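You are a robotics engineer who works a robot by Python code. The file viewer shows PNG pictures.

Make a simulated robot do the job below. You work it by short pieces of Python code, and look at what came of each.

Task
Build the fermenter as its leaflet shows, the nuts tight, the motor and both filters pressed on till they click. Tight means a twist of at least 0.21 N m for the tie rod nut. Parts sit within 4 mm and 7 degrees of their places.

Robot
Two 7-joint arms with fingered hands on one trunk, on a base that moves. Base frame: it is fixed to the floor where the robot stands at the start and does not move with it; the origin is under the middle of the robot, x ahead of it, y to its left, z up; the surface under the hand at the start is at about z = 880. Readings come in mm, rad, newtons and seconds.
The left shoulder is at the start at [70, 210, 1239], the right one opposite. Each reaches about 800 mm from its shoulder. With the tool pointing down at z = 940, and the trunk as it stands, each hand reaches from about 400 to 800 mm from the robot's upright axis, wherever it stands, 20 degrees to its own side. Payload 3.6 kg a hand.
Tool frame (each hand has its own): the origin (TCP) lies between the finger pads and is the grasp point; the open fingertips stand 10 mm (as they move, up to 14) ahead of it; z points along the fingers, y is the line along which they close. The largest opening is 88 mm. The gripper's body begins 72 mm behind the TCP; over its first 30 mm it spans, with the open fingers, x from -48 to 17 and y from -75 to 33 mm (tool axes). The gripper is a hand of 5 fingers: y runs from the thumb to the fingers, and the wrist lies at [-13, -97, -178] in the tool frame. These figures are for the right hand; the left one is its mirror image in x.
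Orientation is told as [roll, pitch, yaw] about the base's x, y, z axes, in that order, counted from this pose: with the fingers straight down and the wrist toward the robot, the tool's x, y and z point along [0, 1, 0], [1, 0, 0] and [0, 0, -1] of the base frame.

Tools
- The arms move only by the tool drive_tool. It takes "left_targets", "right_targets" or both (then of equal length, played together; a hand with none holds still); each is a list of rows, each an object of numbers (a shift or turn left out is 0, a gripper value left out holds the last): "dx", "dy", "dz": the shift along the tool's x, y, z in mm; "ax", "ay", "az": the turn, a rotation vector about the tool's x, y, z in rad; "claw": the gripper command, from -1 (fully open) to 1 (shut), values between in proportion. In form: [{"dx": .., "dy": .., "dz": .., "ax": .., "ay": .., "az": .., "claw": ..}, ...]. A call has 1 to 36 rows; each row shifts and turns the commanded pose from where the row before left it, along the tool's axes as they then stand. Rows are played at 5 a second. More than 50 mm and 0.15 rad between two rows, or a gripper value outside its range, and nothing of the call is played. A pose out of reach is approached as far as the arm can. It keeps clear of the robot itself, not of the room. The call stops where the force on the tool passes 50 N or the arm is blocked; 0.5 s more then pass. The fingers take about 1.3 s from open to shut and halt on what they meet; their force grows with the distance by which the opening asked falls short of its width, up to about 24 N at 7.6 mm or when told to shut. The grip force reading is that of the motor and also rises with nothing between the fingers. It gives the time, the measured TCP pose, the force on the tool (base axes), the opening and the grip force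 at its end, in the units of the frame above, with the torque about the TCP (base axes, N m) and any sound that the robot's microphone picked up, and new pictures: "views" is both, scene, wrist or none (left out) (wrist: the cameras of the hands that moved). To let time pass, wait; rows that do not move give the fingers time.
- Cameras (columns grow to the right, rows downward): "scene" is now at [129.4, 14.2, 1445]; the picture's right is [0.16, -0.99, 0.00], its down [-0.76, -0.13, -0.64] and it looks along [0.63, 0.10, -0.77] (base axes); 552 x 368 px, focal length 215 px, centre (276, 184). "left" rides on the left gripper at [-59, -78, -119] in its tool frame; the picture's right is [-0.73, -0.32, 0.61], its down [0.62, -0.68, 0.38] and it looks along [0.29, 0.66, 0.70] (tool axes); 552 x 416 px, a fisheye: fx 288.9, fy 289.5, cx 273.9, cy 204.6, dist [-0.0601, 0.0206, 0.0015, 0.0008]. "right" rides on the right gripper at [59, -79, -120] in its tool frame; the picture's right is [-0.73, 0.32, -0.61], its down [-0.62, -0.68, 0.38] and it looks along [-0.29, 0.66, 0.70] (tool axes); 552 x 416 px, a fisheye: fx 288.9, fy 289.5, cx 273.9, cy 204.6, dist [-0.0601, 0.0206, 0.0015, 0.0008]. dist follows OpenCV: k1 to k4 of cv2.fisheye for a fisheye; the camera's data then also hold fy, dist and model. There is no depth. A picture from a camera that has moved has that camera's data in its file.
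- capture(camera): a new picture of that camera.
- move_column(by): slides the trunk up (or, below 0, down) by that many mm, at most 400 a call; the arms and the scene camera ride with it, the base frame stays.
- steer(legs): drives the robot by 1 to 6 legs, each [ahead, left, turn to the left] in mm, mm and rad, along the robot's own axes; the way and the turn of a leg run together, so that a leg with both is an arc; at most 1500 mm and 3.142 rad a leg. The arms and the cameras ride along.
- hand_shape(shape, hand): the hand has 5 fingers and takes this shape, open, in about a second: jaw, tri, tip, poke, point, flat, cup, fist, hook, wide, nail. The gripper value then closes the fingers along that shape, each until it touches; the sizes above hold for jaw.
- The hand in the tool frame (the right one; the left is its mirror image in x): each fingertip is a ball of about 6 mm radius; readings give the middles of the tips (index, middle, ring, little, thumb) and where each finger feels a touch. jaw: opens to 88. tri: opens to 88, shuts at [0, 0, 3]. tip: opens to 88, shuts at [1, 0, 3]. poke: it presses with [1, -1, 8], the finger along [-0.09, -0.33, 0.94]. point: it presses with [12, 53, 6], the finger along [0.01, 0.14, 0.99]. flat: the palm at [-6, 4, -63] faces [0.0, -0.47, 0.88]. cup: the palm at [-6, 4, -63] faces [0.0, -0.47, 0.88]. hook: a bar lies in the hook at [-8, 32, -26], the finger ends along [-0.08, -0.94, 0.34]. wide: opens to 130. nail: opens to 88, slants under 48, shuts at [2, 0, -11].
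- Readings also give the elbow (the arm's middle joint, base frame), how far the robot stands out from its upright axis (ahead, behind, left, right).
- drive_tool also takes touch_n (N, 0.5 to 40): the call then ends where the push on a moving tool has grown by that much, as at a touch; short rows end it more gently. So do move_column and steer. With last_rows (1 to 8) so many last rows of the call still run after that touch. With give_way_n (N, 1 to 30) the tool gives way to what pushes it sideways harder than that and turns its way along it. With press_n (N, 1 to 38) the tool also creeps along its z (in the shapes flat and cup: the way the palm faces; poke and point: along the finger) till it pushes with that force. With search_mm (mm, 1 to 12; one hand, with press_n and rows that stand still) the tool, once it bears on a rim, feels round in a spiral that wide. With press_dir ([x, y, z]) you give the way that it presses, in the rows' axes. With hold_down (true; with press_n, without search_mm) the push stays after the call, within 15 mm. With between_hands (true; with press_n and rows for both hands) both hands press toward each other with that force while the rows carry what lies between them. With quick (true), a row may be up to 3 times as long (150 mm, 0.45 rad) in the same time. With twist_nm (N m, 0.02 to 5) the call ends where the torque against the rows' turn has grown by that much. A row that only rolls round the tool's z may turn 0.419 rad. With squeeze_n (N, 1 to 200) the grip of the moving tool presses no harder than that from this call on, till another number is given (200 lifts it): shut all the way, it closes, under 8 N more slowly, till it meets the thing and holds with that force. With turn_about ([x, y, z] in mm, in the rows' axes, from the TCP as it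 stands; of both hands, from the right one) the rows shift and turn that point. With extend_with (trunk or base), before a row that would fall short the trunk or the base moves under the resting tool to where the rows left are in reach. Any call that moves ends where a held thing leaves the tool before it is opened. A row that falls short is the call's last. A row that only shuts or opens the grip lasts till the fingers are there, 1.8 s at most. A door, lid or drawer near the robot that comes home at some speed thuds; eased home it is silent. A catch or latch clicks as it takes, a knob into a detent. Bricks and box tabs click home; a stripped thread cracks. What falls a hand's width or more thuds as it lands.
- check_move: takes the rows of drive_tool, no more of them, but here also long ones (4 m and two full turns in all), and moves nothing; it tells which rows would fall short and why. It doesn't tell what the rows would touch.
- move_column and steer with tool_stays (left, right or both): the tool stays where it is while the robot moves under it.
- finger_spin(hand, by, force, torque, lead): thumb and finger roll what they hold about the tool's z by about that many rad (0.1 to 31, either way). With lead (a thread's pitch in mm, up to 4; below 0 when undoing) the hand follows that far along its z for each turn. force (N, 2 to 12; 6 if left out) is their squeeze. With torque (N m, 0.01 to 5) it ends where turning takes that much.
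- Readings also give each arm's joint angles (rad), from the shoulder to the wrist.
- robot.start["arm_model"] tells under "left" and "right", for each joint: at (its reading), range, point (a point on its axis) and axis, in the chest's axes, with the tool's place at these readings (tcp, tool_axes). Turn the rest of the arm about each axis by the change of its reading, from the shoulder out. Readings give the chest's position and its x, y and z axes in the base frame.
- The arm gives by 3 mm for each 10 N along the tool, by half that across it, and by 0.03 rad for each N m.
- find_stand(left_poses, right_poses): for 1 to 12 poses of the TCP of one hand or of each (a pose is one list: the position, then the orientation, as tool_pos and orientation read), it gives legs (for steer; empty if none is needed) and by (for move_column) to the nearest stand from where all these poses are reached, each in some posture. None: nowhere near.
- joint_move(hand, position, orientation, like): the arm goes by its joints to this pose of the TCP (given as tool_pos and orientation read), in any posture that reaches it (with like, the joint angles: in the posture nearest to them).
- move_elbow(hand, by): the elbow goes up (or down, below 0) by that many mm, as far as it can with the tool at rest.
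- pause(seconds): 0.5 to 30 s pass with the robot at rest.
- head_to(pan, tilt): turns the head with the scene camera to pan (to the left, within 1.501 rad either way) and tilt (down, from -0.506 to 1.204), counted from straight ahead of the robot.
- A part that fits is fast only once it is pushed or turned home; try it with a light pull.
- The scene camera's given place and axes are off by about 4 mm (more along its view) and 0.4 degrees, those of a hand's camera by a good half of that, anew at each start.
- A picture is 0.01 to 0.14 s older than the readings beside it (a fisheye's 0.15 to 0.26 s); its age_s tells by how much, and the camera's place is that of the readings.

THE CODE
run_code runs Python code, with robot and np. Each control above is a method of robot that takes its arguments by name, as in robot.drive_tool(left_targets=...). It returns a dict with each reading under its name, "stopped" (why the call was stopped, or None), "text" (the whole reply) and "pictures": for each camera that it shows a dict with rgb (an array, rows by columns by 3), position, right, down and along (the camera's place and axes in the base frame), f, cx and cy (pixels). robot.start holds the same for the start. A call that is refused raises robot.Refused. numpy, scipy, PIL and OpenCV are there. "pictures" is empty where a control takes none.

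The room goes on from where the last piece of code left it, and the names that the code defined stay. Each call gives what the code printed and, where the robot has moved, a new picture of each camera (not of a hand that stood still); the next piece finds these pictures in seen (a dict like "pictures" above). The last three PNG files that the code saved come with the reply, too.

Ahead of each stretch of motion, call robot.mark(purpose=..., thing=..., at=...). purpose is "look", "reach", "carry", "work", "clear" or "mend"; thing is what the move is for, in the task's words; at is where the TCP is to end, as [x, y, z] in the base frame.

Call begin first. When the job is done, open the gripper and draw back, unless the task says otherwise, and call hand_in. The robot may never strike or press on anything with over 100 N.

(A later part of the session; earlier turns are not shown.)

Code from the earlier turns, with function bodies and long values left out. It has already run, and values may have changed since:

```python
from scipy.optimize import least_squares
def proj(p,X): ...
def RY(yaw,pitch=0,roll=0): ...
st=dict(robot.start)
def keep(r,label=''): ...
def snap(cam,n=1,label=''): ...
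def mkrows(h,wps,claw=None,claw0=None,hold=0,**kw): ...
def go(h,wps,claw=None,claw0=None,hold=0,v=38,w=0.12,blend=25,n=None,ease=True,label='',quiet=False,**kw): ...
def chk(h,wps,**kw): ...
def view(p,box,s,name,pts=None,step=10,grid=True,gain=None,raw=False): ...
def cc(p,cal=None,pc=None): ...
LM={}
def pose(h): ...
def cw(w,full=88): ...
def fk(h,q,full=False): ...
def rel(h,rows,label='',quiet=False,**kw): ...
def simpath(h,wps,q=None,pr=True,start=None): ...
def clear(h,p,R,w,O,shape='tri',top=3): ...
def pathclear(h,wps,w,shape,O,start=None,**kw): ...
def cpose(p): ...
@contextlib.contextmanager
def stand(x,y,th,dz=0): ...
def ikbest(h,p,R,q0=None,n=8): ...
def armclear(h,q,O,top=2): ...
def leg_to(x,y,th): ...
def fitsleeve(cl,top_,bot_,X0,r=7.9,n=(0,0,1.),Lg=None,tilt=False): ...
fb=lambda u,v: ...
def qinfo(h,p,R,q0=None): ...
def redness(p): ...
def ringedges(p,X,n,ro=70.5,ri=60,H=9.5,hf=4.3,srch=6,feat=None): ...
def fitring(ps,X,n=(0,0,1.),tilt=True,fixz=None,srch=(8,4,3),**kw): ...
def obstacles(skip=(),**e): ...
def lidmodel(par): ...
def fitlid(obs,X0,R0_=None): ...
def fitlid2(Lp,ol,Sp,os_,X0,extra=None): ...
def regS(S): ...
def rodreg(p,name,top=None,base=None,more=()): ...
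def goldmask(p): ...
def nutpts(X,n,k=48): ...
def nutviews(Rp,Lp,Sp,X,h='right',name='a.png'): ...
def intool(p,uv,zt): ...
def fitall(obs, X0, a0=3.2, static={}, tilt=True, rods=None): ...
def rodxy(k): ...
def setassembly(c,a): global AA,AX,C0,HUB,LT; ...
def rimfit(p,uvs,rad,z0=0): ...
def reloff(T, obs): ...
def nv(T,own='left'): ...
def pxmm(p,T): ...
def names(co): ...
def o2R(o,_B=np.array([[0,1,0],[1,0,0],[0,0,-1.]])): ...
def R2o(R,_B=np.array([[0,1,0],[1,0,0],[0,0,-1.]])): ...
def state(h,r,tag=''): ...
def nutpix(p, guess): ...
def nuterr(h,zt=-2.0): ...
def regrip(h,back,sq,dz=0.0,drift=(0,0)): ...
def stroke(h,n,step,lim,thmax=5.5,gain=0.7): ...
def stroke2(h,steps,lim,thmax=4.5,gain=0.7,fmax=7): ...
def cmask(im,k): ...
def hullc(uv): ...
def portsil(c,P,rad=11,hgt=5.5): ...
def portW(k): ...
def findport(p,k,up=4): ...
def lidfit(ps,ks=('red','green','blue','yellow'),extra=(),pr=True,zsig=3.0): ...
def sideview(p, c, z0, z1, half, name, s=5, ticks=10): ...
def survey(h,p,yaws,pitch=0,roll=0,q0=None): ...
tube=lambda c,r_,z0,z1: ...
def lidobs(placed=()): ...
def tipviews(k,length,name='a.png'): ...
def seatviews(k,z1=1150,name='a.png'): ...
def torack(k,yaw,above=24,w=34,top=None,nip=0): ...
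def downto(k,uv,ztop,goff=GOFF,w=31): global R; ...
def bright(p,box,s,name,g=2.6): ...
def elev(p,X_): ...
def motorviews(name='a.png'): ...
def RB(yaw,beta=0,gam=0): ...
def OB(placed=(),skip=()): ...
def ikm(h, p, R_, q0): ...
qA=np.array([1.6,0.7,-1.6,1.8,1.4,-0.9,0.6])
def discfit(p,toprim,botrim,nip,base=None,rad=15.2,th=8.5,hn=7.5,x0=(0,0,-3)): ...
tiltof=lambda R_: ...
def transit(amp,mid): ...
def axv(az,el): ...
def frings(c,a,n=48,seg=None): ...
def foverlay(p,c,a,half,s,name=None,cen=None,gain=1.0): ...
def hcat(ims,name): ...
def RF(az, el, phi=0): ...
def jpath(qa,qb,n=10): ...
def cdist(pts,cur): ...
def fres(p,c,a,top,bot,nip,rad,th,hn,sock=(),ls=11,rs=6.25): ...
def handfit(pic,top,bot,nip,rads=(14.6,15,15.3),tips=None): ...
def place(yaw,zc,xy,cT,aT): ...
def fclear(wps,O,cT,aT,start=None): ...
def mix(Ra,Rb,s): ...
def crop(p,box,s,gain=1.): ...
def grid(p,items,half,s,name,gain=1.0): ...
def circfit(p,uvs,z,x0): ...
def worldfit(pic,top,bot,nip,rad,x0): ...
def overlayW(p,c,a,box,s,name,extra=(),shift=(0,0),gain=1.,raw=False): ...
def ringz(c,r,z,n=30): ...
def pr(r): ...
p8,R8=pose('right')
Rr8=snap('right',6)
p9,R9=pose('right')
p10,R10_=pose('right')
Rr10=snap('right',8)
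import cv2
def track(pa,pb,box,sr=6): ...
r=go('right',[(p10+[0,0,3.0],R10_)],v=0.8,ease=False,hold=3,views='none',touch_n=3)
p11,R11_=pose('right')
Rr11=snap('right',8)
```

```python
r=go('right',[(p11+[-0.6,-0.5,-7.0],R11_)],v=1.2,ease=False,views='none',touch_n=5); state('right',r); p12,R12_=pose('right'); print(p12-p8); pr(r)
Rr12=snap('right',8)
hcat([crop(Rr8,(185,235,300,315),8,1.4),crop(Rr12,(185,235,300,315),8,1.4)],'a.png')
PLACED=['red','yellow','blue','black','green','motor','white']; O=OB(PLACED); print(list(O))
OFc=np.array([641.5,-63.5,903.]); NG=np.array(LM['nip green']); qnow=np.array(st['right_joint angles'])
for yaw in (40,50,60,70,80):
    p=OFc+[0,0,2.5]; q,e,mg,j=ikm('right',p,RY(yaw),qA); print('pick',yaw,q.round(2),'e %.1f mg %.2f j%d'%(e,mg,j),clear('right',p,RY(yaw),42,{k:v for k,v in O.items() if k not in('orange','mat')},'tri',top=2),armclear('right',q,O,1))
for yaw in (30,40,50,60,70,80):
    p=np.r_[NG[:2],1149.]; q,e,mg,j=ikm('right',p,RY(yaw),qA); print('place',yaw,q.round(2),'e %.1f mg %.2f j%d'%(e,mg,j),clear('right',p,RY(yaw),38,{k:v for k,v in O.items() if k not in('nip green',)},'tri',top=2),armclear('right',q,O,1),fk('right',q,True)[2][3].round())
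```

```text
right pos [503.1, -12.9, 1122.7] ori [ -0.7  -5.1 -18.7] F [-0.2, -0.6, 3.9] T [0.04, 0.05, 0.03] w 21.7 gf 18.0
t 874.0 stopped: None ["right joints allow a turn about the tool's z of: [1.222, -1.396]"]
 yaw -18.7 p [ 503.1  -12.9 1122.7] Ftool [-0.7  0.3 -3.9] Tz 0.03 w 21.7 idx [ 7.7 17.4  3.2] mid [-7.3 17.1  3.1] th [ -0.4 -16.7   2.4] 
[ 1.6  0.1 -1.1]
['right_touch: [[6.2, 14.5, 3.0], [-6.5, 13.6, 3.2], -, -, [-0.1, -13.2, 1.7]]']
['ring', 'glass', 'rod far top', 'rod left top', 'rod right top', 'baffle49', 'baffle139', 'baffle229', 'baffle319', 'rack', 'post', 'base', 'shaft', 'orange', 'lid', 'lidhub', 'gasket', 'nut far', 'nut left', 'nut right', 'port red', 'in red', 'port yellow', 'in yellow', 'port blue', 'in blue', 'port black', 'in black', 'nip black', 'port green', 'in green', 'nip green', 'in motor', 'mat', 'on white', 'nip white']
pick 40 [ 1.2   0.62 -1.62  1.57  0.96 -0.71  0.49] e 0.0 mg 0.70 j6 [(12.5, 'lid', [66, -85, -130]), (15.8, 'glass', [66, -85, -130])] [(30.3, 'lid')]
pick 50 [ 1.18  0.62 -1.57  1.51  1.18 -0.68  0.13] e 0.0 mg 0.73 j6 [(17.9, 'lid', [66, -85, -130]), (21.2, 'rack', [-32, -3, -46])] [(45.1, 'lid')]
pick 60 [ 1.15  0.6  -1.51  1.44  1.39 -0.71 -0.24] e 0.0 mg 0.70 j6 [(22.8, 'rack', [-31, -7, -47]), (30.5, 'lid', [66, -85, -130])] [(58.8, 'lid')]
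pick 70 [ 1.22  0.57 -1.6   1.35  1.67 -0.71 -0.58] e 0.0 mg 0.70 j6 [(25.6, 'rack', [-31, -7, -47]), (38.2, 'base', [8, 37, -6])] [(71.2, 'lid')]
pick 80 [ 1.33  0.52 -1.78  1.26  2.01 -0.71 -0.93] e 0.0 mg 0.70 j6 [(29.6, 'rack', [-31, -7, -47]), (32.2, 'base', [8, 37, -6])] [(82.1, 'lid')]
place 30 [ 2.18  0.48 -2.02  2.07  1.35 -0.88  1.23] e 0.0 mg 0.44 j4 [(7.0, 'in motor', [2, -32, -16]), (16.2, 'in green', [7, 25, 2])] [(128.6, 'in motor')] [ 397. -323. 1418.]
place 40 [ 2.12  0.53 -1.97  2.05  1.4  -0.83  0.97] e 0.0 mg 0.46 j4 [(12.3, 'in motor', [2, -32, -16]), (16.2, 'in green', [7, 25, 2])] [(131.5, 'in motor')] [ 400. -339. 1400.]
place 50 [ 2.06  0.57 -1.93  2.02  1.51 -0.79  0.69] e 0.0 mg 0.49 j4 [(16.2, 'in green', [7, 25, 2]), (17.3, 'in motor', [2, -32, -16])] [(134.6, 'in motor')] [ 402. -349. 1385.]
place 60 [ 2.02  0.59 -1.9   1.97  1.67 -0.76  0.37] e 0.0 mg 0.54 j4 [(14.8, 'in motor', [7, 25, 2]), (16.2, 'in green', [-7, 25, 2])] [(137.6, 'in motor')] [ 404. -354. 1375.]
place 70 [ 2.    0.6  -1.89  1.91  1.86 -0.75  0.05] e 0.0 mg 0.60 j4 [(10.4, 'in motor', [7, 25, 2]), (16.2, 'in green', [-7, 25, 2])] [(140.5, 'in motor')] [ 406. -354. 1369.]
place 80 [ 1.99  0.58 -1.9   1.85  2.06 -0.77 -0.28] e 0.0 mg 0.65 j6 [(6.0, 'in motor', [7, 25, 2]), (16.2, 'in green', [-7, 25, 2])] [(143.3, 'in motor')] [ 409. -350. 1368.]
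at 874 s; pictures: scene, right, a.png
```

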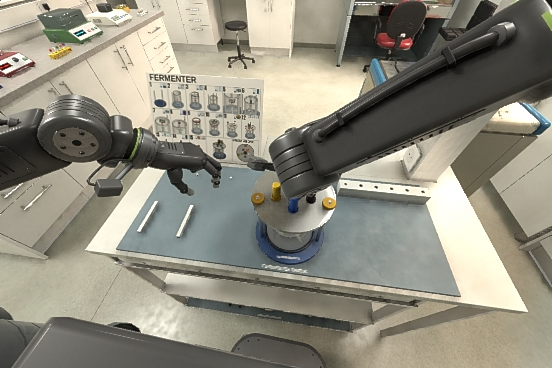

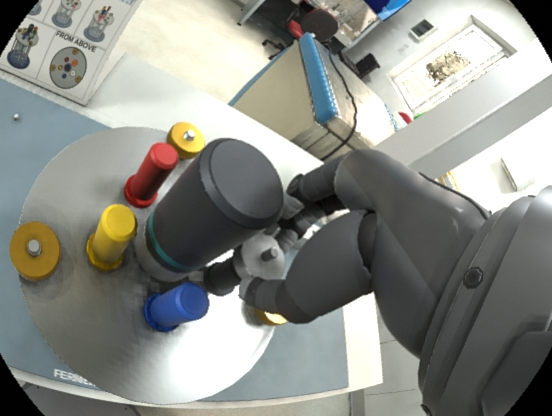

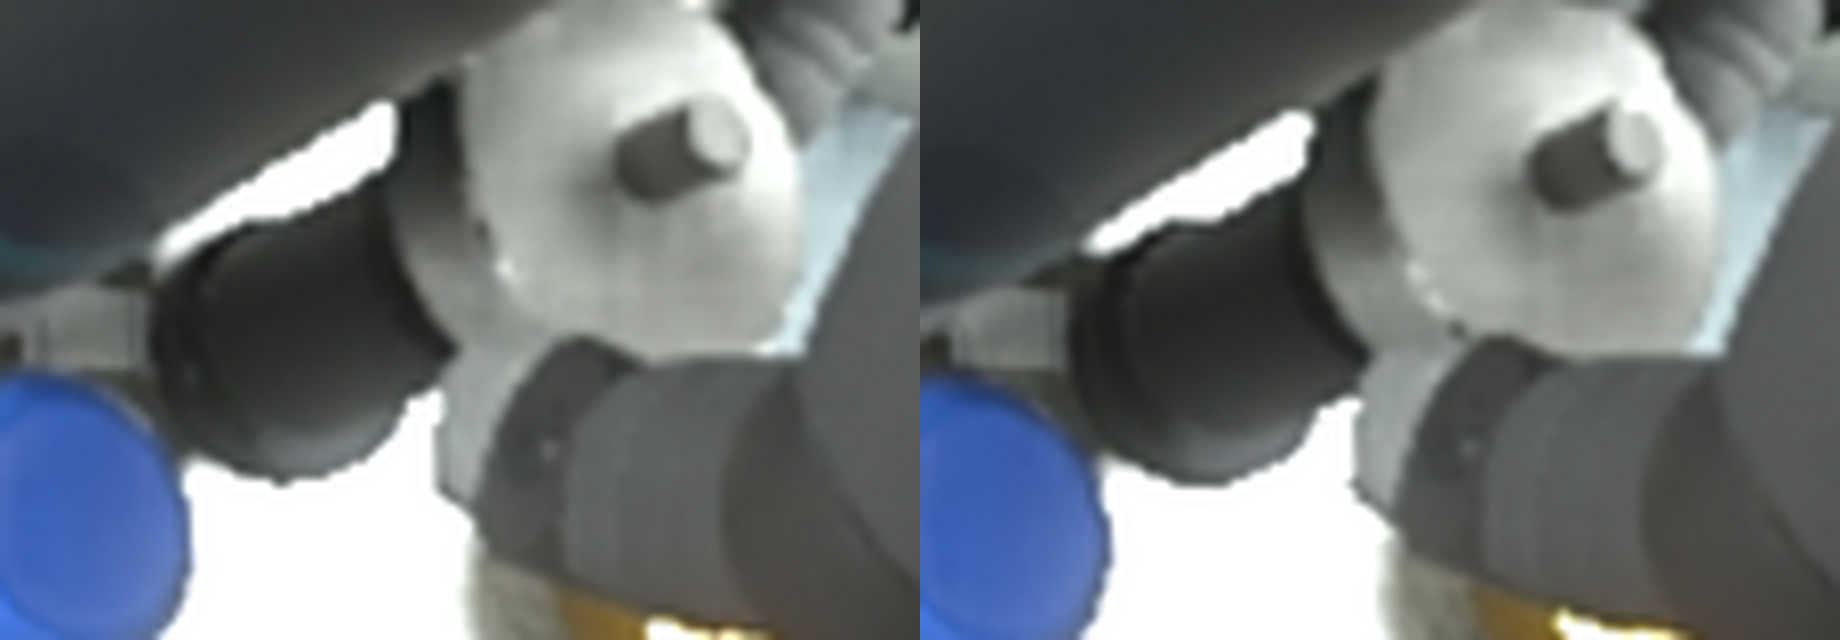

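```python
Ro=RY(62); pO=OFc+[0,0,2.5]
Wa=[(p12+[-0.5,-1,26],R12_)]
Wb=[(p12+[3,-30,52],mix(R12_,Ro,.05)),(np.array([580,-100,1165.]),mix(R12_,Ro,.55)),(np.array([645,-85,1080.]),Ro),(pO+[3,-3,80],Ro),(pO+[0,0,26],Ro)]
O2={k:v for k,v in O.items()}
pathclear('right',Wa,38,'tri',O2); print(); pathclear('right',Wb,44,'tri',O2,start=Wa[-1])
q=simpath('right',Wa+Wb); r=chk('right',Wa+Wb,v=32,w=0.11); print(len(mkrows('right',Wa+Wb,v=32,w=0.11)))
```

```text
on white (1.3, 0, [503, -13, 1126], [0, -25, 2])
   in green (8.3, 0, [503, -13, 1126], [8, 35, -6])
   in motor (11.3, 0, [503, -13, 1126], [5, -31, -47])
   nip white (13.3, 0, [503, -13, 1126], [0, -25, 2])

   orange (12.3, 58, [642, -64, 932], [0, -28, 2])
   on white (18.7, 0, [503, -17, 1151], [0, -28, 2])
   nip white (20.1, 0, [503, -17, 1151], [0, -28, 2])
   in motor (21.2, 0, [503, -17, 1151], [2, -35, -16])
   in green (23.0, 0, [503, -17, 1151], [7, 28, 2])
[ 503.  -14. 1149.] [ 2.41  0.15 -2.11  2.17  1.49 -1.29  2.24] 0.0 0.0 elbow [ 371. -227. 1484.] cam [ 438.   72. 1260.]
[ 506.  -43. 1175.] [ 2.47  0.3  -2.12  2.23  1.48 -1.26  2.09] 0.0 0.0 elbow [ 354. -273. 1492.] cam [ 436.   38. 1286.]
[ 580. -100. 1165.] [ 2.37  0.71 -2.27  2.1   1.41 -0.76  1.02] 0.0 0.0 elbow [ 344. -390. 1429.] cam [ 479.  -80. 1280.]
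[ 645.  -85. 1080.] [ 1.84  0.68 -1.98  1.61  1.97 -0.7  -0.31] 0.0 0.0 elbow [ 408. -377. 1322.] cam [ 556. -127. 1200.]
[644. -66. 986.] [ 1.67  0.59 -2.06  1.54  1.87 -0.52 -0.29] 0.0 0.0 elbow [ 427. -354. 1280.] cam [ 556. -108. 1105.]
[642. -64. 932.] [ 1.57  0.55 -2.08  1.47  1.84 -0.43 -0.31] 0.0 0.0 elbow [ 432. -343. 1250.] cam [ 553. -105. 1051.]
every row is in reach
right fingertips at the last pose, as now bent (base frame): [[643.0, -44.0, 927.0], [655.0, -51.0, 927.0], [659.0, -76.0, 985.0], [666.0, -81.0, 989.0], [634.0, -79.0, 928.0]]
21
at 874 s; pictures: scene
```

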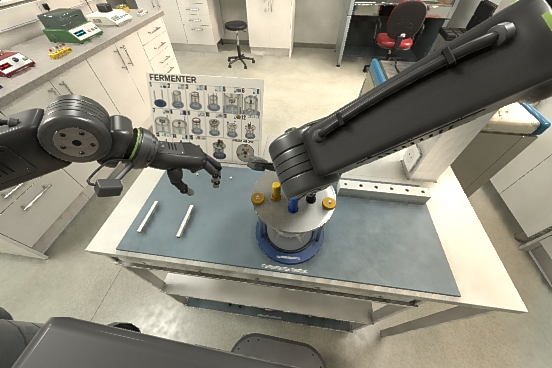

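```python
robot.mark(purpose='clear',thing='white filter',at=[float(v) for v in Wa[0][0]])
r=rel('right',[dict(claw=cw(40))],views='none'); state('right',r)
p,Rr=pose('right')
r=go('right',Wa,v=12,views='none',touch_n=5); state('right',r); pr(r)
assert r['stopped'] is None
Rw=keep(robot.capture(camera='right'),'')['pictures']['right'] if False else snap('right',2)
robot.mark(purpose='reach',thing='orange filter',at=[float(v) for v in pO])
r=go('right',Wb,claw=cw(44),v=32,w=0.11,hold=2,views='none'); state('right',r); pr(r); print(st['right_joint angles'])
Ro1=snap('right',6); So1=snap('scene',6); Lo1=snap('left',6)
hcat([crop(Rw,(170,200,320,330),6,1.2),foverlay(Ro1,OFc,np.array([0,0,1.]),45,9)],'a.png')
```

```text
right pos [502.8, -13.1, 1120.8] ori [ -0.7  -5.1 -18.6] F [-0.4, 0.2, -0.5] T [0.0, -0.02, 0.01] w 40.1 gf 0.1
t 875.6 stopped: None ["right joints allow a turn about the tool's z of: [1.222, -1.396]"]
 yaw -18.6 p [ 502.8  -13.1 1120.8] Ftool [ 0.1 -0.5  0.5] Tz 0.01 w 40.1 idx [ 6.5 26.1  4. ] mid [-7.7 26.4  3.1] th [  0.  -26.4   1.9] 
right pos [502.3, -14.1, 1147.2] ori [ -0.7  -5.1 -18.6] F [0.1, 0.7, -0.6] T [-0.02, -0.02, 0.0] w 40.1 gf 0.1
t 877.4 stopped: None ["right joints allow a turn about the tool's z of: [1.047, -1.396]"]
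 yaw -18.6 p [ 502.3  -14.1 1147.2] Ftool [ 0.7 -0.2  0.6] Tz 0.0 w 40.1 idx [ 6.5 26.1  4. ] mid [-7.7 26.4  3.1] th [  0.  -26.4   1.9] 
[]
right pos [641.5, -64.3, 933.7] ori [-0.6 -0.1 61.8] F [0.0, -0.6, 0.3] T [0.01, 0.01, 0.02] w 43.6 gf 0.0
t 882.7 stopped: None ["right joints allow a turn about the tool's z of: [0.0, -1.222]"]
 yaw 61.8 p [641.5 -64.3 933.7] Ftool [-0.3 -0.5 -0.3] Tz 0.02 w 43.6 idx [ 6.8 27.4  3.8] mid [-6.4 28.   3.9] th [  0.  -28.6   2.8] 
['right_mean force: [0.11, 0.01, -0.04]']
[1.606, 0.562, -2.112, 1.515, 1.813, -0.408, -0.271]
at 883 s; pictures: scene, right, a.png
```

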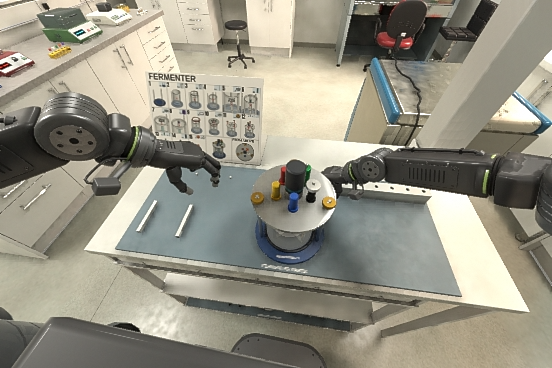

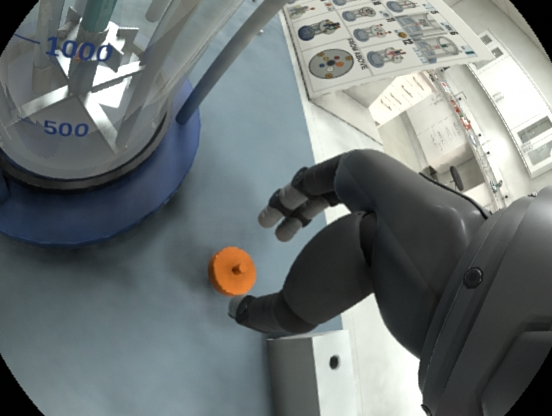

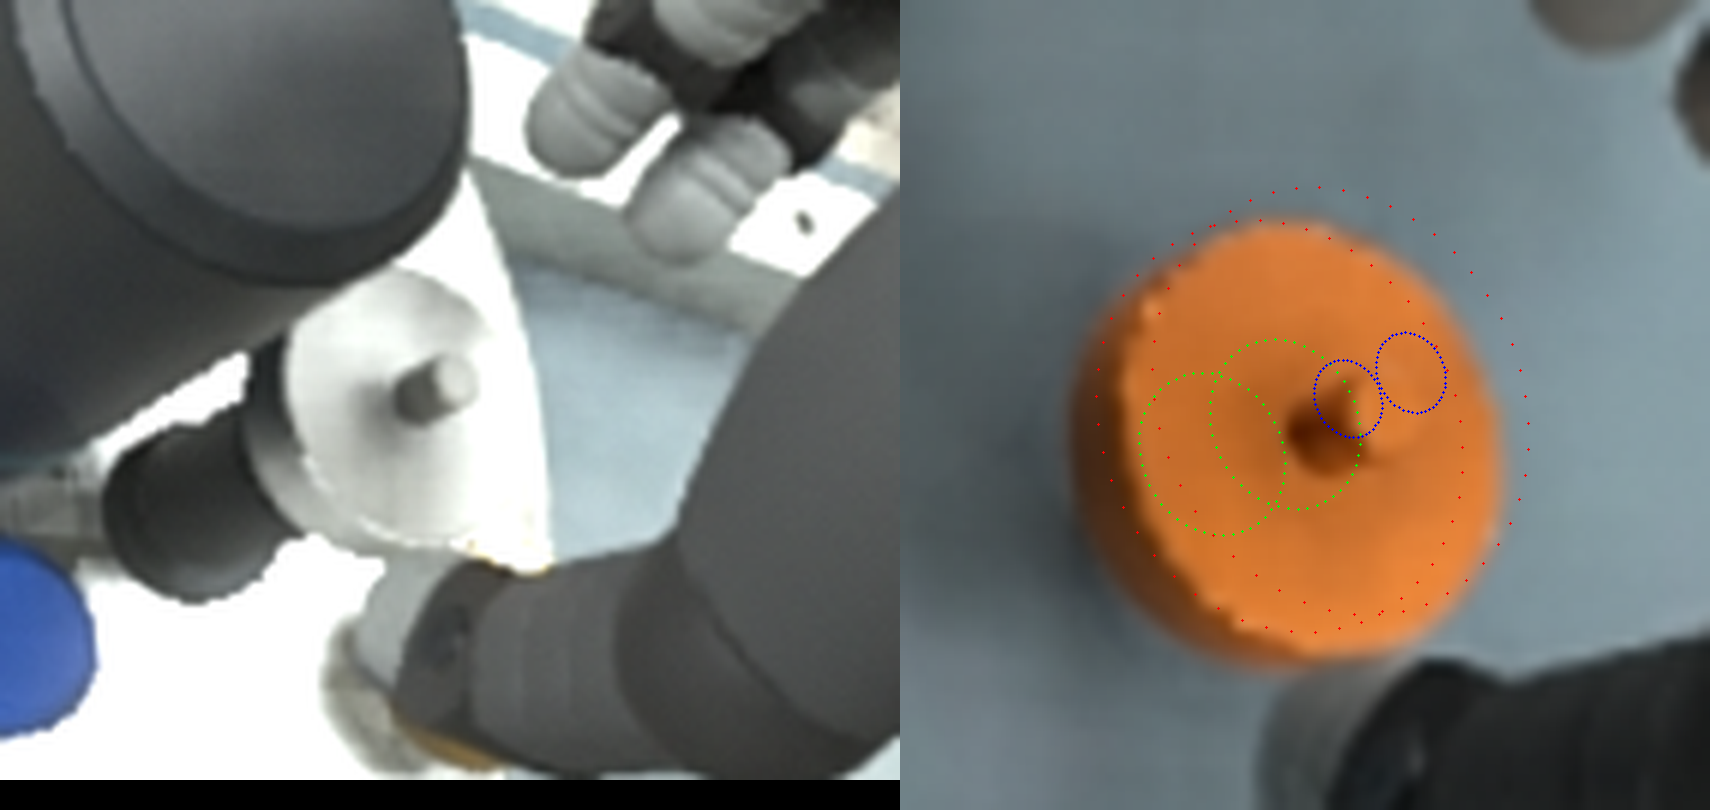

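```python
view(Ro1,(203,241,263,301),15,'a.png',step=5)
```

```text
at 883 s; pictures: a.png
```

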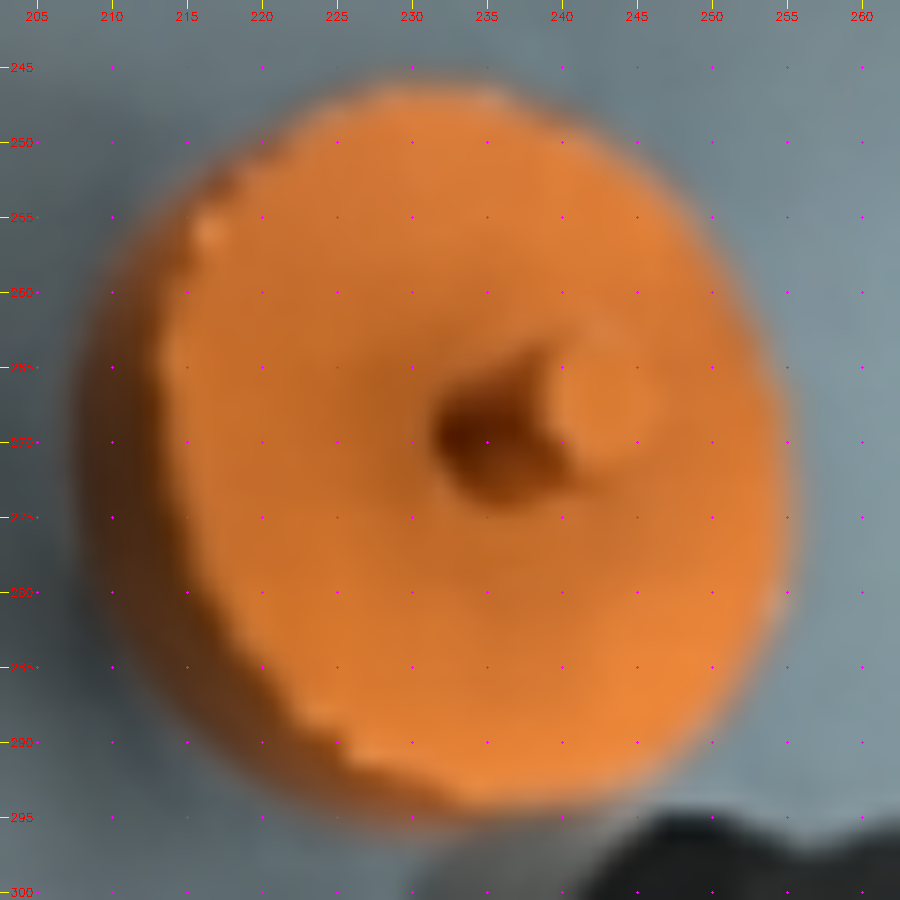

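```python
ot=[(224,247.8),(231,245.8),(238,247.5),(245,251.8),(250.5,258),(254.5,266),(255.8,274),(254.5,282),(250,289),(244,293.3),(236,294.6),(229,292.6),(222,288.2),(217,281),(214,273),(213,265),(215,257),(219,251.7)]
ob=[(212,256),(208.5,262),(207.2,270),(208.3,279),(212,286.7),(218,292.7),(225,296),(230,296.6)]
oo=handfit(Ro1,ot,ob,(242.7,267.0),(14.7,15,15.3))
pc,Rc=cpose(Ro1); p,Rr=pose('right'); print(pc-p)
for c,a in oo: print((pc+Rc@c).round(1))
```

```text
14.7 centre [ 4.2 -3.7 25. ] axis lean x,y deg [-0.9  1.8] rms 0.27
15 centre [ 3.  -2.2 27.9] axis lean x,y deg [-0.9  1.8] rms 0.27
15.3 centre [ 1.9 -0.6 30.9] axis lean x,y deg [-0.9  1.8] rms 0.27
[-1.11 -2.93  1.14]
[635.2 -68.5 909.8]
[636.9 -67.7 906.9]
[638.7 -66.9 903.9]
at 883 s; pictures: none, as the robot has not moved
```

```python
p,Rr=pose('right'); d=np.array([2.2,-2.7,25.3])
r=go('right',[(p+Rr@np.array([2.2,-2.7,12]),Rr),(p+Rr@d,Rr)],v=7,hold=2,views='none',touch_n=4); state('right',r); p2,R2=pose('right'); print(Rr.T@(p2-p))
Ro2=snap('right',6); view(Ro2,(224,228,292,296),13,'a.png',step=5)
```

```text
right pos [637.2, -63.7, 906.7] ori [-0.6 -0.1 61.8] F [-0.4, -0.3, -0.3] T [-0.03, -0.01, -0.04] w 43.6 gf 0.0
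t 884.5 stopped: None ["right joints allow a turn about the tool's z of: [0.0, -1.222]"]
 yaw 61.8 p [637.2 -63.7 906.7] Ftool [ 0.2 -0.5  0.3] Tz -0.04 w 43.6 idx [ 6.8 27.4  3.8] mid [-6.4 28.   3.9] th [  0.  -28.6   2.8] 
[ 4.34 -1.56 26.95]
at 885 s; pictures: scene, right, a.png
```

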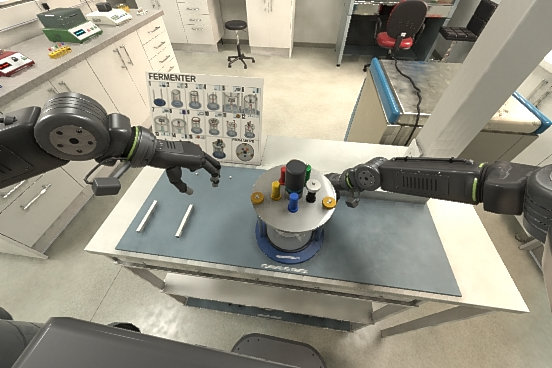

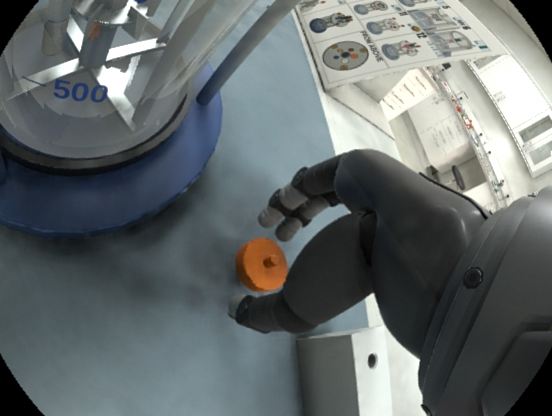

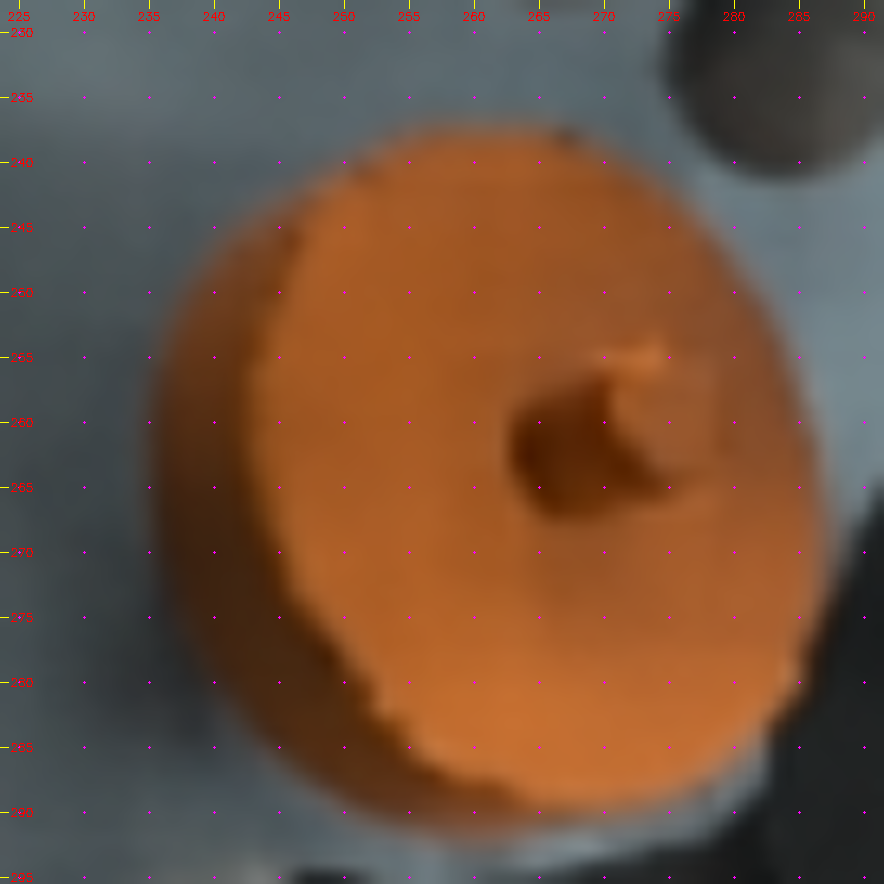

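```python
ot2=[(254,238.3),(261,236.8),(268,238),(275,242.5),(281,249.5),(285.3,258),(287,267),(286,276),(283,283),(277,288.3),(269,290.2),(261,288.4),(254,284),(248.5,277),(244.3,268),(242.6,259),(244,251),(247.5,243.5)]
ob2=[(242,244.7),(237.5,251),(235,259),(235,268),(238,278),(243,285),(250,290),(257,292.3),(262,292.3)]
oo=handfit(Ro2,ot2,ob2,(274.9,258.6),(14.7,15,15.3))
pc,Rc=cpose(Ro2); print(pc-p2)
for c,a in oo: print((pc+Rc@c).round(1))
```

```text
14.7 centre [-0.5 -1.9  1.2] axis lean x,y deg [-0.6  1.4] rms 0.27
15 centre [-1.7 -0.3  3.7] axis lean x,y deg [-0.6  1.4] rms 0.27
15.3 centre [-2.9  1.2  6.2] axis lean x,y deg [-0.6  1.4] rms 0.27
[ 0.31 -1.87  1.79]
[637.1 -67.4 907.2]
[638.9 -66.7 904.8]
[640.7 -65.9 902.3]
at 885 s; pictures: none, as the robot has not moved
```

```python
r=rel('right',[dict(dx=-2.8,dy=-1.3,dz=0.3,claw=cw(40)),dict(dx=0.)],views='none'); state('right',r); p3,R3=pose('right'); print(R2.T@(p3-p2))
Ro3=snap('right',4); print(track(Ro2,Ro3,(236,238,282,288),8))
```

```text
right pos [639.1, -67.5, 908.3] ori [-0.6 -0.1 61.8] F [-0.5, 0.6, 0.4] T [-0.01, 0.01, 0.02] w 39.3 gf 0.1
t 885.4 stopped: None ["right joints allow a turn about the tool's z of: [0.0, -1.222]"]
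 yaw 61.8 p [639.1 -67.5 908.3] Ftool [ 0.7  0.3 -0.4] Tz 0.02 w 39.3 idx [ 8.5 26.   3.7] mid [-7.4 25.5  3.4] th [  0.1 -26.    2.5] 
[-3.49 -2.45 -1.57]
(array([-3.38, -4.88]), 0.902)
at 885 s; pictures: scene, right
```

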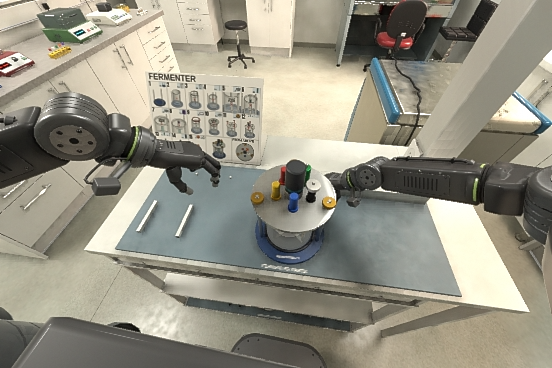

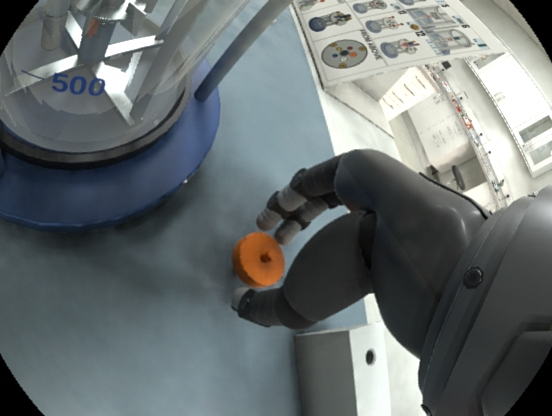

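```python
def edgepts(pic,c,a,score,rad=15,th=8.2,n=40):
    # silhouette points of the disc: search along the normal of the predicted outline
    from scipy.ndimage import map_coordinates
    from scipy.spatial import ConvexHull
    cam=cc(pic); (_,_),(b,t),_=frings(c,a,n,[(1,0,0),(rad,-th/2,th/2),(1,0,0)]); B=proj(cam,b)[:-1]; T=proj(cam,t)[:-1]; A=np.vstack([T,B]); hv=ConvexHull(A).vertices; cen=A.mean(0)
    top=[];bot=[]
    for i in hv:
        Q=T if i<n else B; j=i%n; tg=Q[(j+1)%n]-Q[j-1]; nn=np.array([tg[1],-tg[0]]); nn/=np.linalg.norm(nn)
        if nn@(Q[j]-cen)<0: nn=-nn
        s=np.linspace(-5,5,81); U=Q[j]+np.outer(s,nn); v=map_coordinates(score,[U[:,1],U[:,0]],order=1)
        hi,lo=v[:12].mean(),v[-12:].mean()
        if hi-lo<15: continue
        k=np.where((v[:-1]>=(hi+lo)/2)&(v[1:]<(hi+lo)/2))[0]
        if len(k)==1: (top if i<n else bot).append(tuple(U[k[0]]))
    return top,bot
def autofit(pic,c0,a0,rad=15,nip=None):
    sc=pic['f32'][...,0]-pic['f32'][...,2]; pc,Rc=cpose(pic); c,a=np.array(c0,float),np.array(a0,float)
    for it in range(3):
        top,bot=edgepts(pic,pc+Rc@c,Rc@a,sc)
        def f(x):
            aa=np.array([x[3],x[4],-1.]); aa/=np.linalg.norm(aa)
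            return np.r_[fres(pic,pc+Rc@x[:3],Rc@aa,top,bot,nip,rad,rad*8.56/15.7,rad*7.8/15.7),(x[3:]-a0[:2])*6]
        s=least_squares(f,np.r_[c,a[:2]],loss='soft_l1',f_scale=.4); c=s.x[:3]; a=np.array([s.x[3],s.x[4],-1.]); a/=np.linalg.norm(a)
    print('centre',c.round(1),'lean',np.degrees(a[:2]).round(1),'n',len(top),len(bot),'rms',s.fun.std().round(2)); return c,a
a0=np.array([-0.01,0.025,-1.])
autofit(Ro1,[3,-2.2,27.9],a0); autofit(Ro2,[-1.7,-.3,3.7],a0); c3,a3=autofit(Ro3,[1,2,4.5],a0)
```

```text
centre [ 0.8  1.2 33.6] lean [-0.9  1.1] n 23 19 rms 0.27
centre [-3.2  1.6  6.7] lean [-0.1 -0.2] n 23 19 rms 0.24
centre [0.1 2.8 6.2] lean [-0.   0.7] n 23 19 rms 0.2
at 885 s; pictures: none, as the robot has not moved
```

```python
r=rel('right',[dict(dz=1.3,claw=cw(35)),dict(claw=cw(29)),dict(claw=1.0),dict(dx=0.)],squeeze_n=10,views='none'); state('right',r); pr(r)
Ro4=snap('right',6); view(Ro4,(224,224,292,292),13,'a.png',step=5); c4,a4=autofit(Ro4,[0.5,2,4.5],a0)
```

```text
right pos [640.4, -66.4, 907.0] ori [-0.6 -0.1 61.8] F [0.6, 0.2, 0.1] T [0.01, 0.0, 0.0] w 22.6 gf 6.9
t 887.4 stopped: None ["right joints allow a turn about the tool's z of: [0.0, -1.222]"]
 yaw 61.8 p [640.4 -66.4 907. ] Ftool [-0.4  0.5 -0.1] Tz 0.0 w 22.6 idx [ 6.3 17.1  4.3] mid [-7.9 16.9  3. ] th [  0.2 -19.4   2.8] 
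['right_mean force: [-0.06, 0.02, 0.55]', 'right_touch: [[5.6, 14.0, 3.2], [-6.1, 13.2, 2.9], -, -, [-0.1, -14.7, 3.0]]']
centre [-1.8  4.9  9.1] lean [ 5.9 -0.7] n 23 15 rms 1.0
at 887 s; pictures: scene, right, a.png
```

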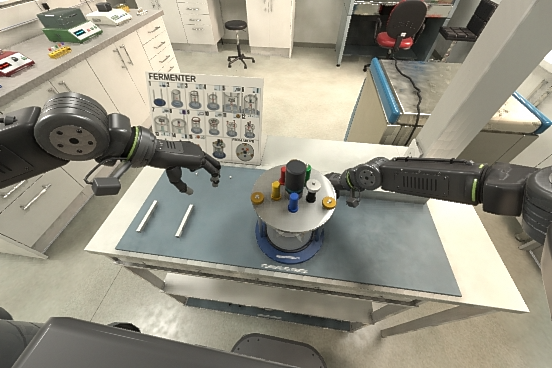

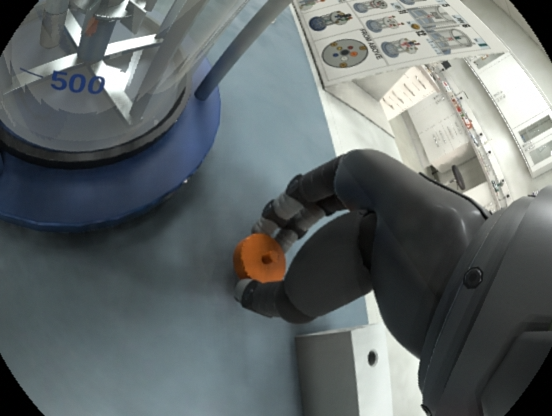

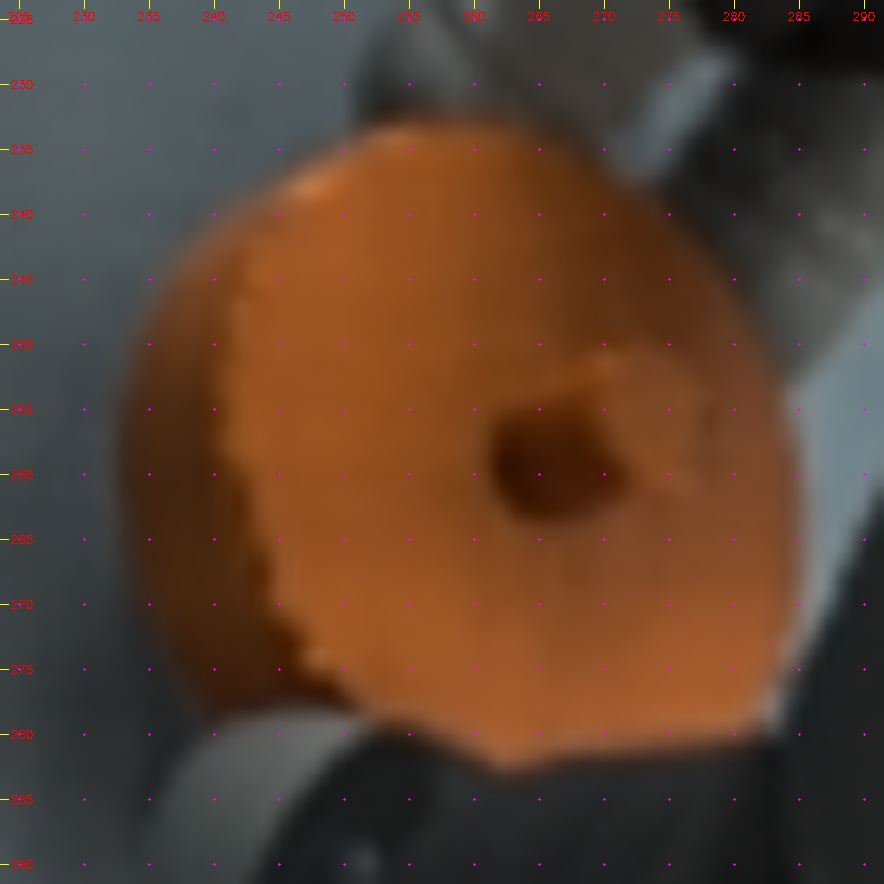

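```python
ot4=[(251,234.5),(257,232.6),(263,233.2),(270,236.5),(277,242.5),(282,250),(284.8,258),(285.3,266),(283.8,274),(262,282.7),(255,279.6),(249,275.8),(244.5,269),(241.5,260),(240.5,252),(242.3,243.5)]
ob4=[(241,240),(236.5,245),(233.5,252),(232.3,259),(233.7,267),(237,274.5),(240,278.5)]
T=np.array(st['right_fingertips'])[[0,1,4]]
o4=handfit(Ro4,ot4,ob4,(273.3,255.4),(14.7,14.85,15,15.3),T); print(track(Ro3,Ro4,(238,236,280,272),8), st['right_gripper_force'])
```

```text
14.7 centre [ 1.3 -0.   1.7] axis lean x,y deg [0.8 2.7] rms 0.47
    tips: height over mid-plane [-1.7 -0.6 -2. ] radial [18.  19.3 19.3]
14.85 centre [0.7 0.8 3. ] axis lean x,y deg [0.8 2.7] rms 0.47
    tips: height over mid-plane [-0.5  0.6 -0.8] radial [17.3 18.3 20.1]
15 centre [0.1 1.6 4.2] axis lean x,y deg [0.8 2.7] rms 0.47
    tips: height over mid-plane [0.7 1.8 0.4] radial [16.7 17.3 21. ]
15.3 centre [-1.1  3.1  6.7] axis lean x,y deg [0.8 2.7] rms 0.47
    tips: height over mid-plane [3.2 4.3 2.8] radial [15.6 15.2 22.7]
(array([1.  , 1.62]), 0.903) 6.9
at 887 s; pictures: none, as the robot has not moved
```

```python
cO=np.array([1.0,0.3,2.2]); aO=np.array([0.0,0.035,-1.]); aO/=np.linalg.norm(aO)
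pHo,RHo=place(55,1139.5+11+15.7,NG,cO,aO); print(pHo)
robot.mark(purpose='carry',thing='orange filter',at=[float(v) for v in pHo-[0,0,19.5]])
p,Rr=pose('right')
r=go('right',[(p+[0,0,24],Rr)],v=8,hold=1,views='none',touch_n=5); state('right',r); pr(r)
Ro5=snap('right',4); print(track(Ro4,Ro5,(240,238,280,272),8))
hcat([crop(q_,(222,215,302,305),8,1.2) for q_ in (Ro4,Ro5)],'a.png')
O3={k:v for k,v in O.items() if k!='orange'}
Wc=[(np.array([648,-72,1020.]),Rr),(np.array([640,-68,1130.]),mix(Rr,RHo,.5)),(np.array([590,-26,1176.]),RHo),(pHo+[5,-2.5,2],RHo)]
pathclear('right',Wc,26,'tri',O3); fclear(Wc,O3,cO,aO); q=simpath('right',Wc); r=chk('right',Wc,v=24,w=0.08)
```

```text
[ 544.19    5.2  1168.39]
right pos [639.4, -67.2, 928.6] ori [-0.6 -0.1 61.8] F [-0.5, 0.5, -0.9] T [0.02, -0.02, -0.01] w 23.4 gf 7.6
t 888.9 stopped: None ["right joints allow a turn about the tool's z of: [0.0, -1.222]"]
 yaw 61.8 p [639.4 -67.2 928.6] Ftool [0.7 0.2 0.9] Tz -0.01 w 23.4 idx [ 6.3 17.1  4.3] mid [-7.9 16.9  3. ] th [ -0.4 -19.    2. ] 
['right_touch: [[5.7, 12.4, 4.7], [-7.3, 13.6, 2.9], -, -, [-0.1, -14.5, 1.5]]']
(array([0.  , 0.88]), 0.926)
   in motor (19.6, 43, [549, 3, 1170], [7, 19, 2])
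   lid (26.0, 0, [640, -67, 932], [66, -85, -130])
   nip green (28.1, 43, [549, 3, 1170], [0, -19, 2])
   in green (32.3, 43, [549, 3, 1170], [0, -19, 2])
   mat (37.5, 0, [640, -67, 932], [0, -19, 2])
  filter: [('in motor', (10.5, [549.0, 3.0, 1170.0])), ('nip green', (13.4, [549.0, 3.0, 1170.0])), ('in green', (21.4, [549.0, 3.0, 1170.0])), ('mat', (26.4, [640.0, -67.0, 932.0]))]
[ 648.  -72. 1020.] [ 1.75  0.62 -2.04  1.57  1.89 -0.57 -0.28] 0.0 0.0 elbow [ 421. -362. 1297.] cam [ 558. -113. 1139.]
[ 640.  -68. 1130.] [ 1.97  0.66 -1.99  1.65  1.95 -0.72 -0.14] 0.0 0.0 elbow [ 402. -372. 1352.] cam [ 547. -106. 1248.]
[ 590.  -26. 1176.] [ 2.15  0.62 -2.02  1.85  1.86 -0.7   0.22] 0.0 0.0 elbow [ 388. -362. 1397.] cam [ 494.  -60. 1293.]
[ 549.    3. 1170.] [ 2.21  0.56 -2.05  1.99  1.73 -0.64  0.47] 0.0 0.0 elbow [ 385. -348. 1416.] cam [ 453.  -31. 1287.]
every row is in reach
right fingertips at the last pose, as now bent (base frame): [[555.0, 20.0, 1169.0], [568.0, 11.0, 1170.0], [565.0, -16.0, 1227.0], [573.0, -22.0, 1231.0], [540.0, -14.0, 1170.0]]
at 889 s; pictures: scene, right, a.png
```

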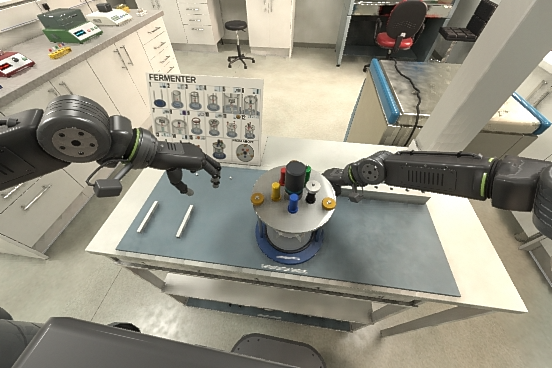

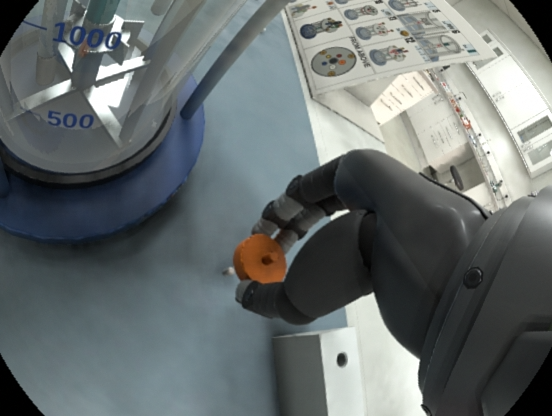

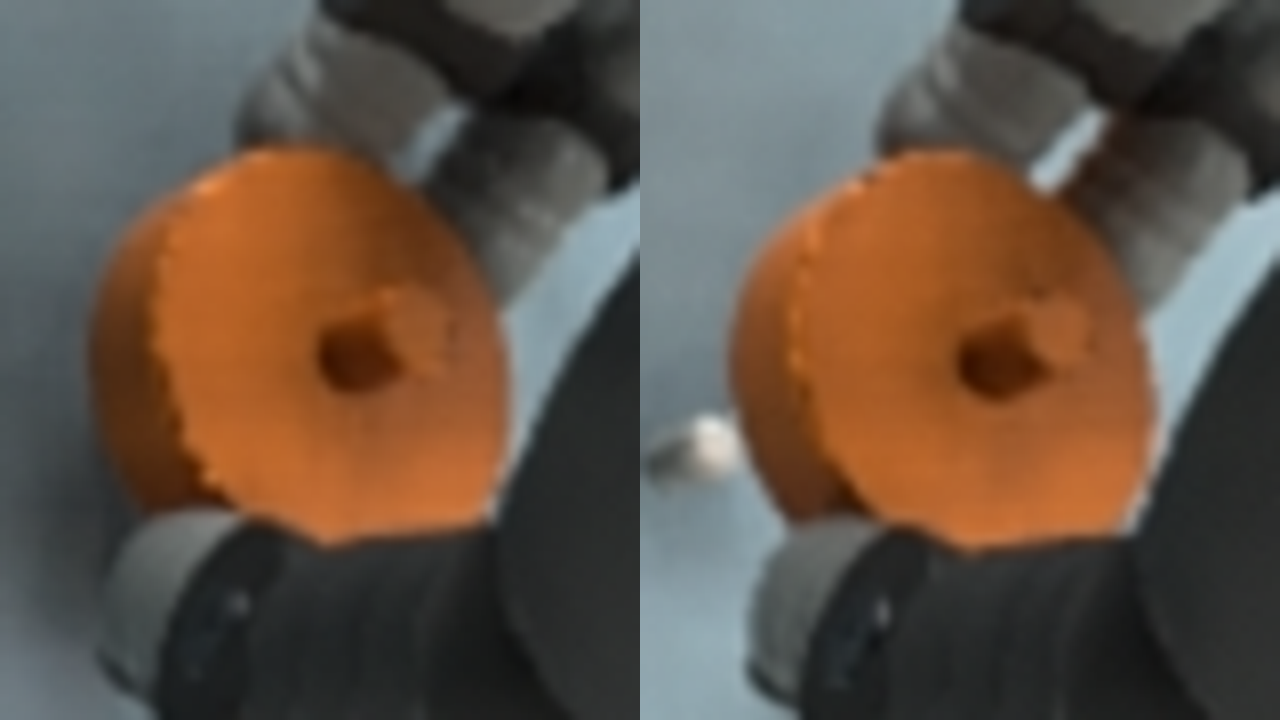

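```python
r=go('right',Wc,v=24,w=0.08,hold=2,views='none'); state('right',r); pr(r); print(st['right_joint angles'])
Ro6=snap('right',8); So6=snap('scene',10); Lo6=snap('left',4)
view(Ro6,(200,222,296,298),11,'a.png',step=5,gain=1.1)
view(So6,(290,140,340,195),15,'b.png',step=5,gain=1.2)
for k in ('rf','rl','rr','mtop','btop','rtop','nip green'): print(k,proj(cc(Ro6),LM[k]).round(1))
```

```text
right pos [552.3, 1.8, 1172.8] ori [ 0.5 -1.9 55.1] F [-0.3, 0.0, -0.2] T [-0.02, 0.0, -0.02] w 23.4 gf 10.2
t 892.6 stopped: None ["right joints allow a turn about the tool's z of: [2.269, -1.396]"]
 yaw 55.1 p [ 552.3    1.8 1172.8] Ftool [ 0.2 -0.2  0.2] Tz -0.02 w 23.4 idx [ 6.8 17.4  2.6] mid [-7.2 16.5  3.5] th [ -0.4 -19.    2. ] 
['right_mean force: [-0.58, 0.39, 0.2]', 'right_touch: [[5.9, 13.2, 3.2], [-6.5, 14.4, 2.9], -, -, [-1.2, -14.3, 2.6]]']
[2.229, 0.569, -2.066, 1.986, 1.765, -0.634, 0.44]
rf [[240.4 246. ]]
rl [[109.  156.3]]
rr [[132.8 363.9]]
mtop [[183.  214.5]]
btop [[ 97.9 242.2]]
rtop [[196.1 208.3]]
nip green [[221.7 266.7]]
at 893 s; pictures: scene, right, a.png, b.png
```

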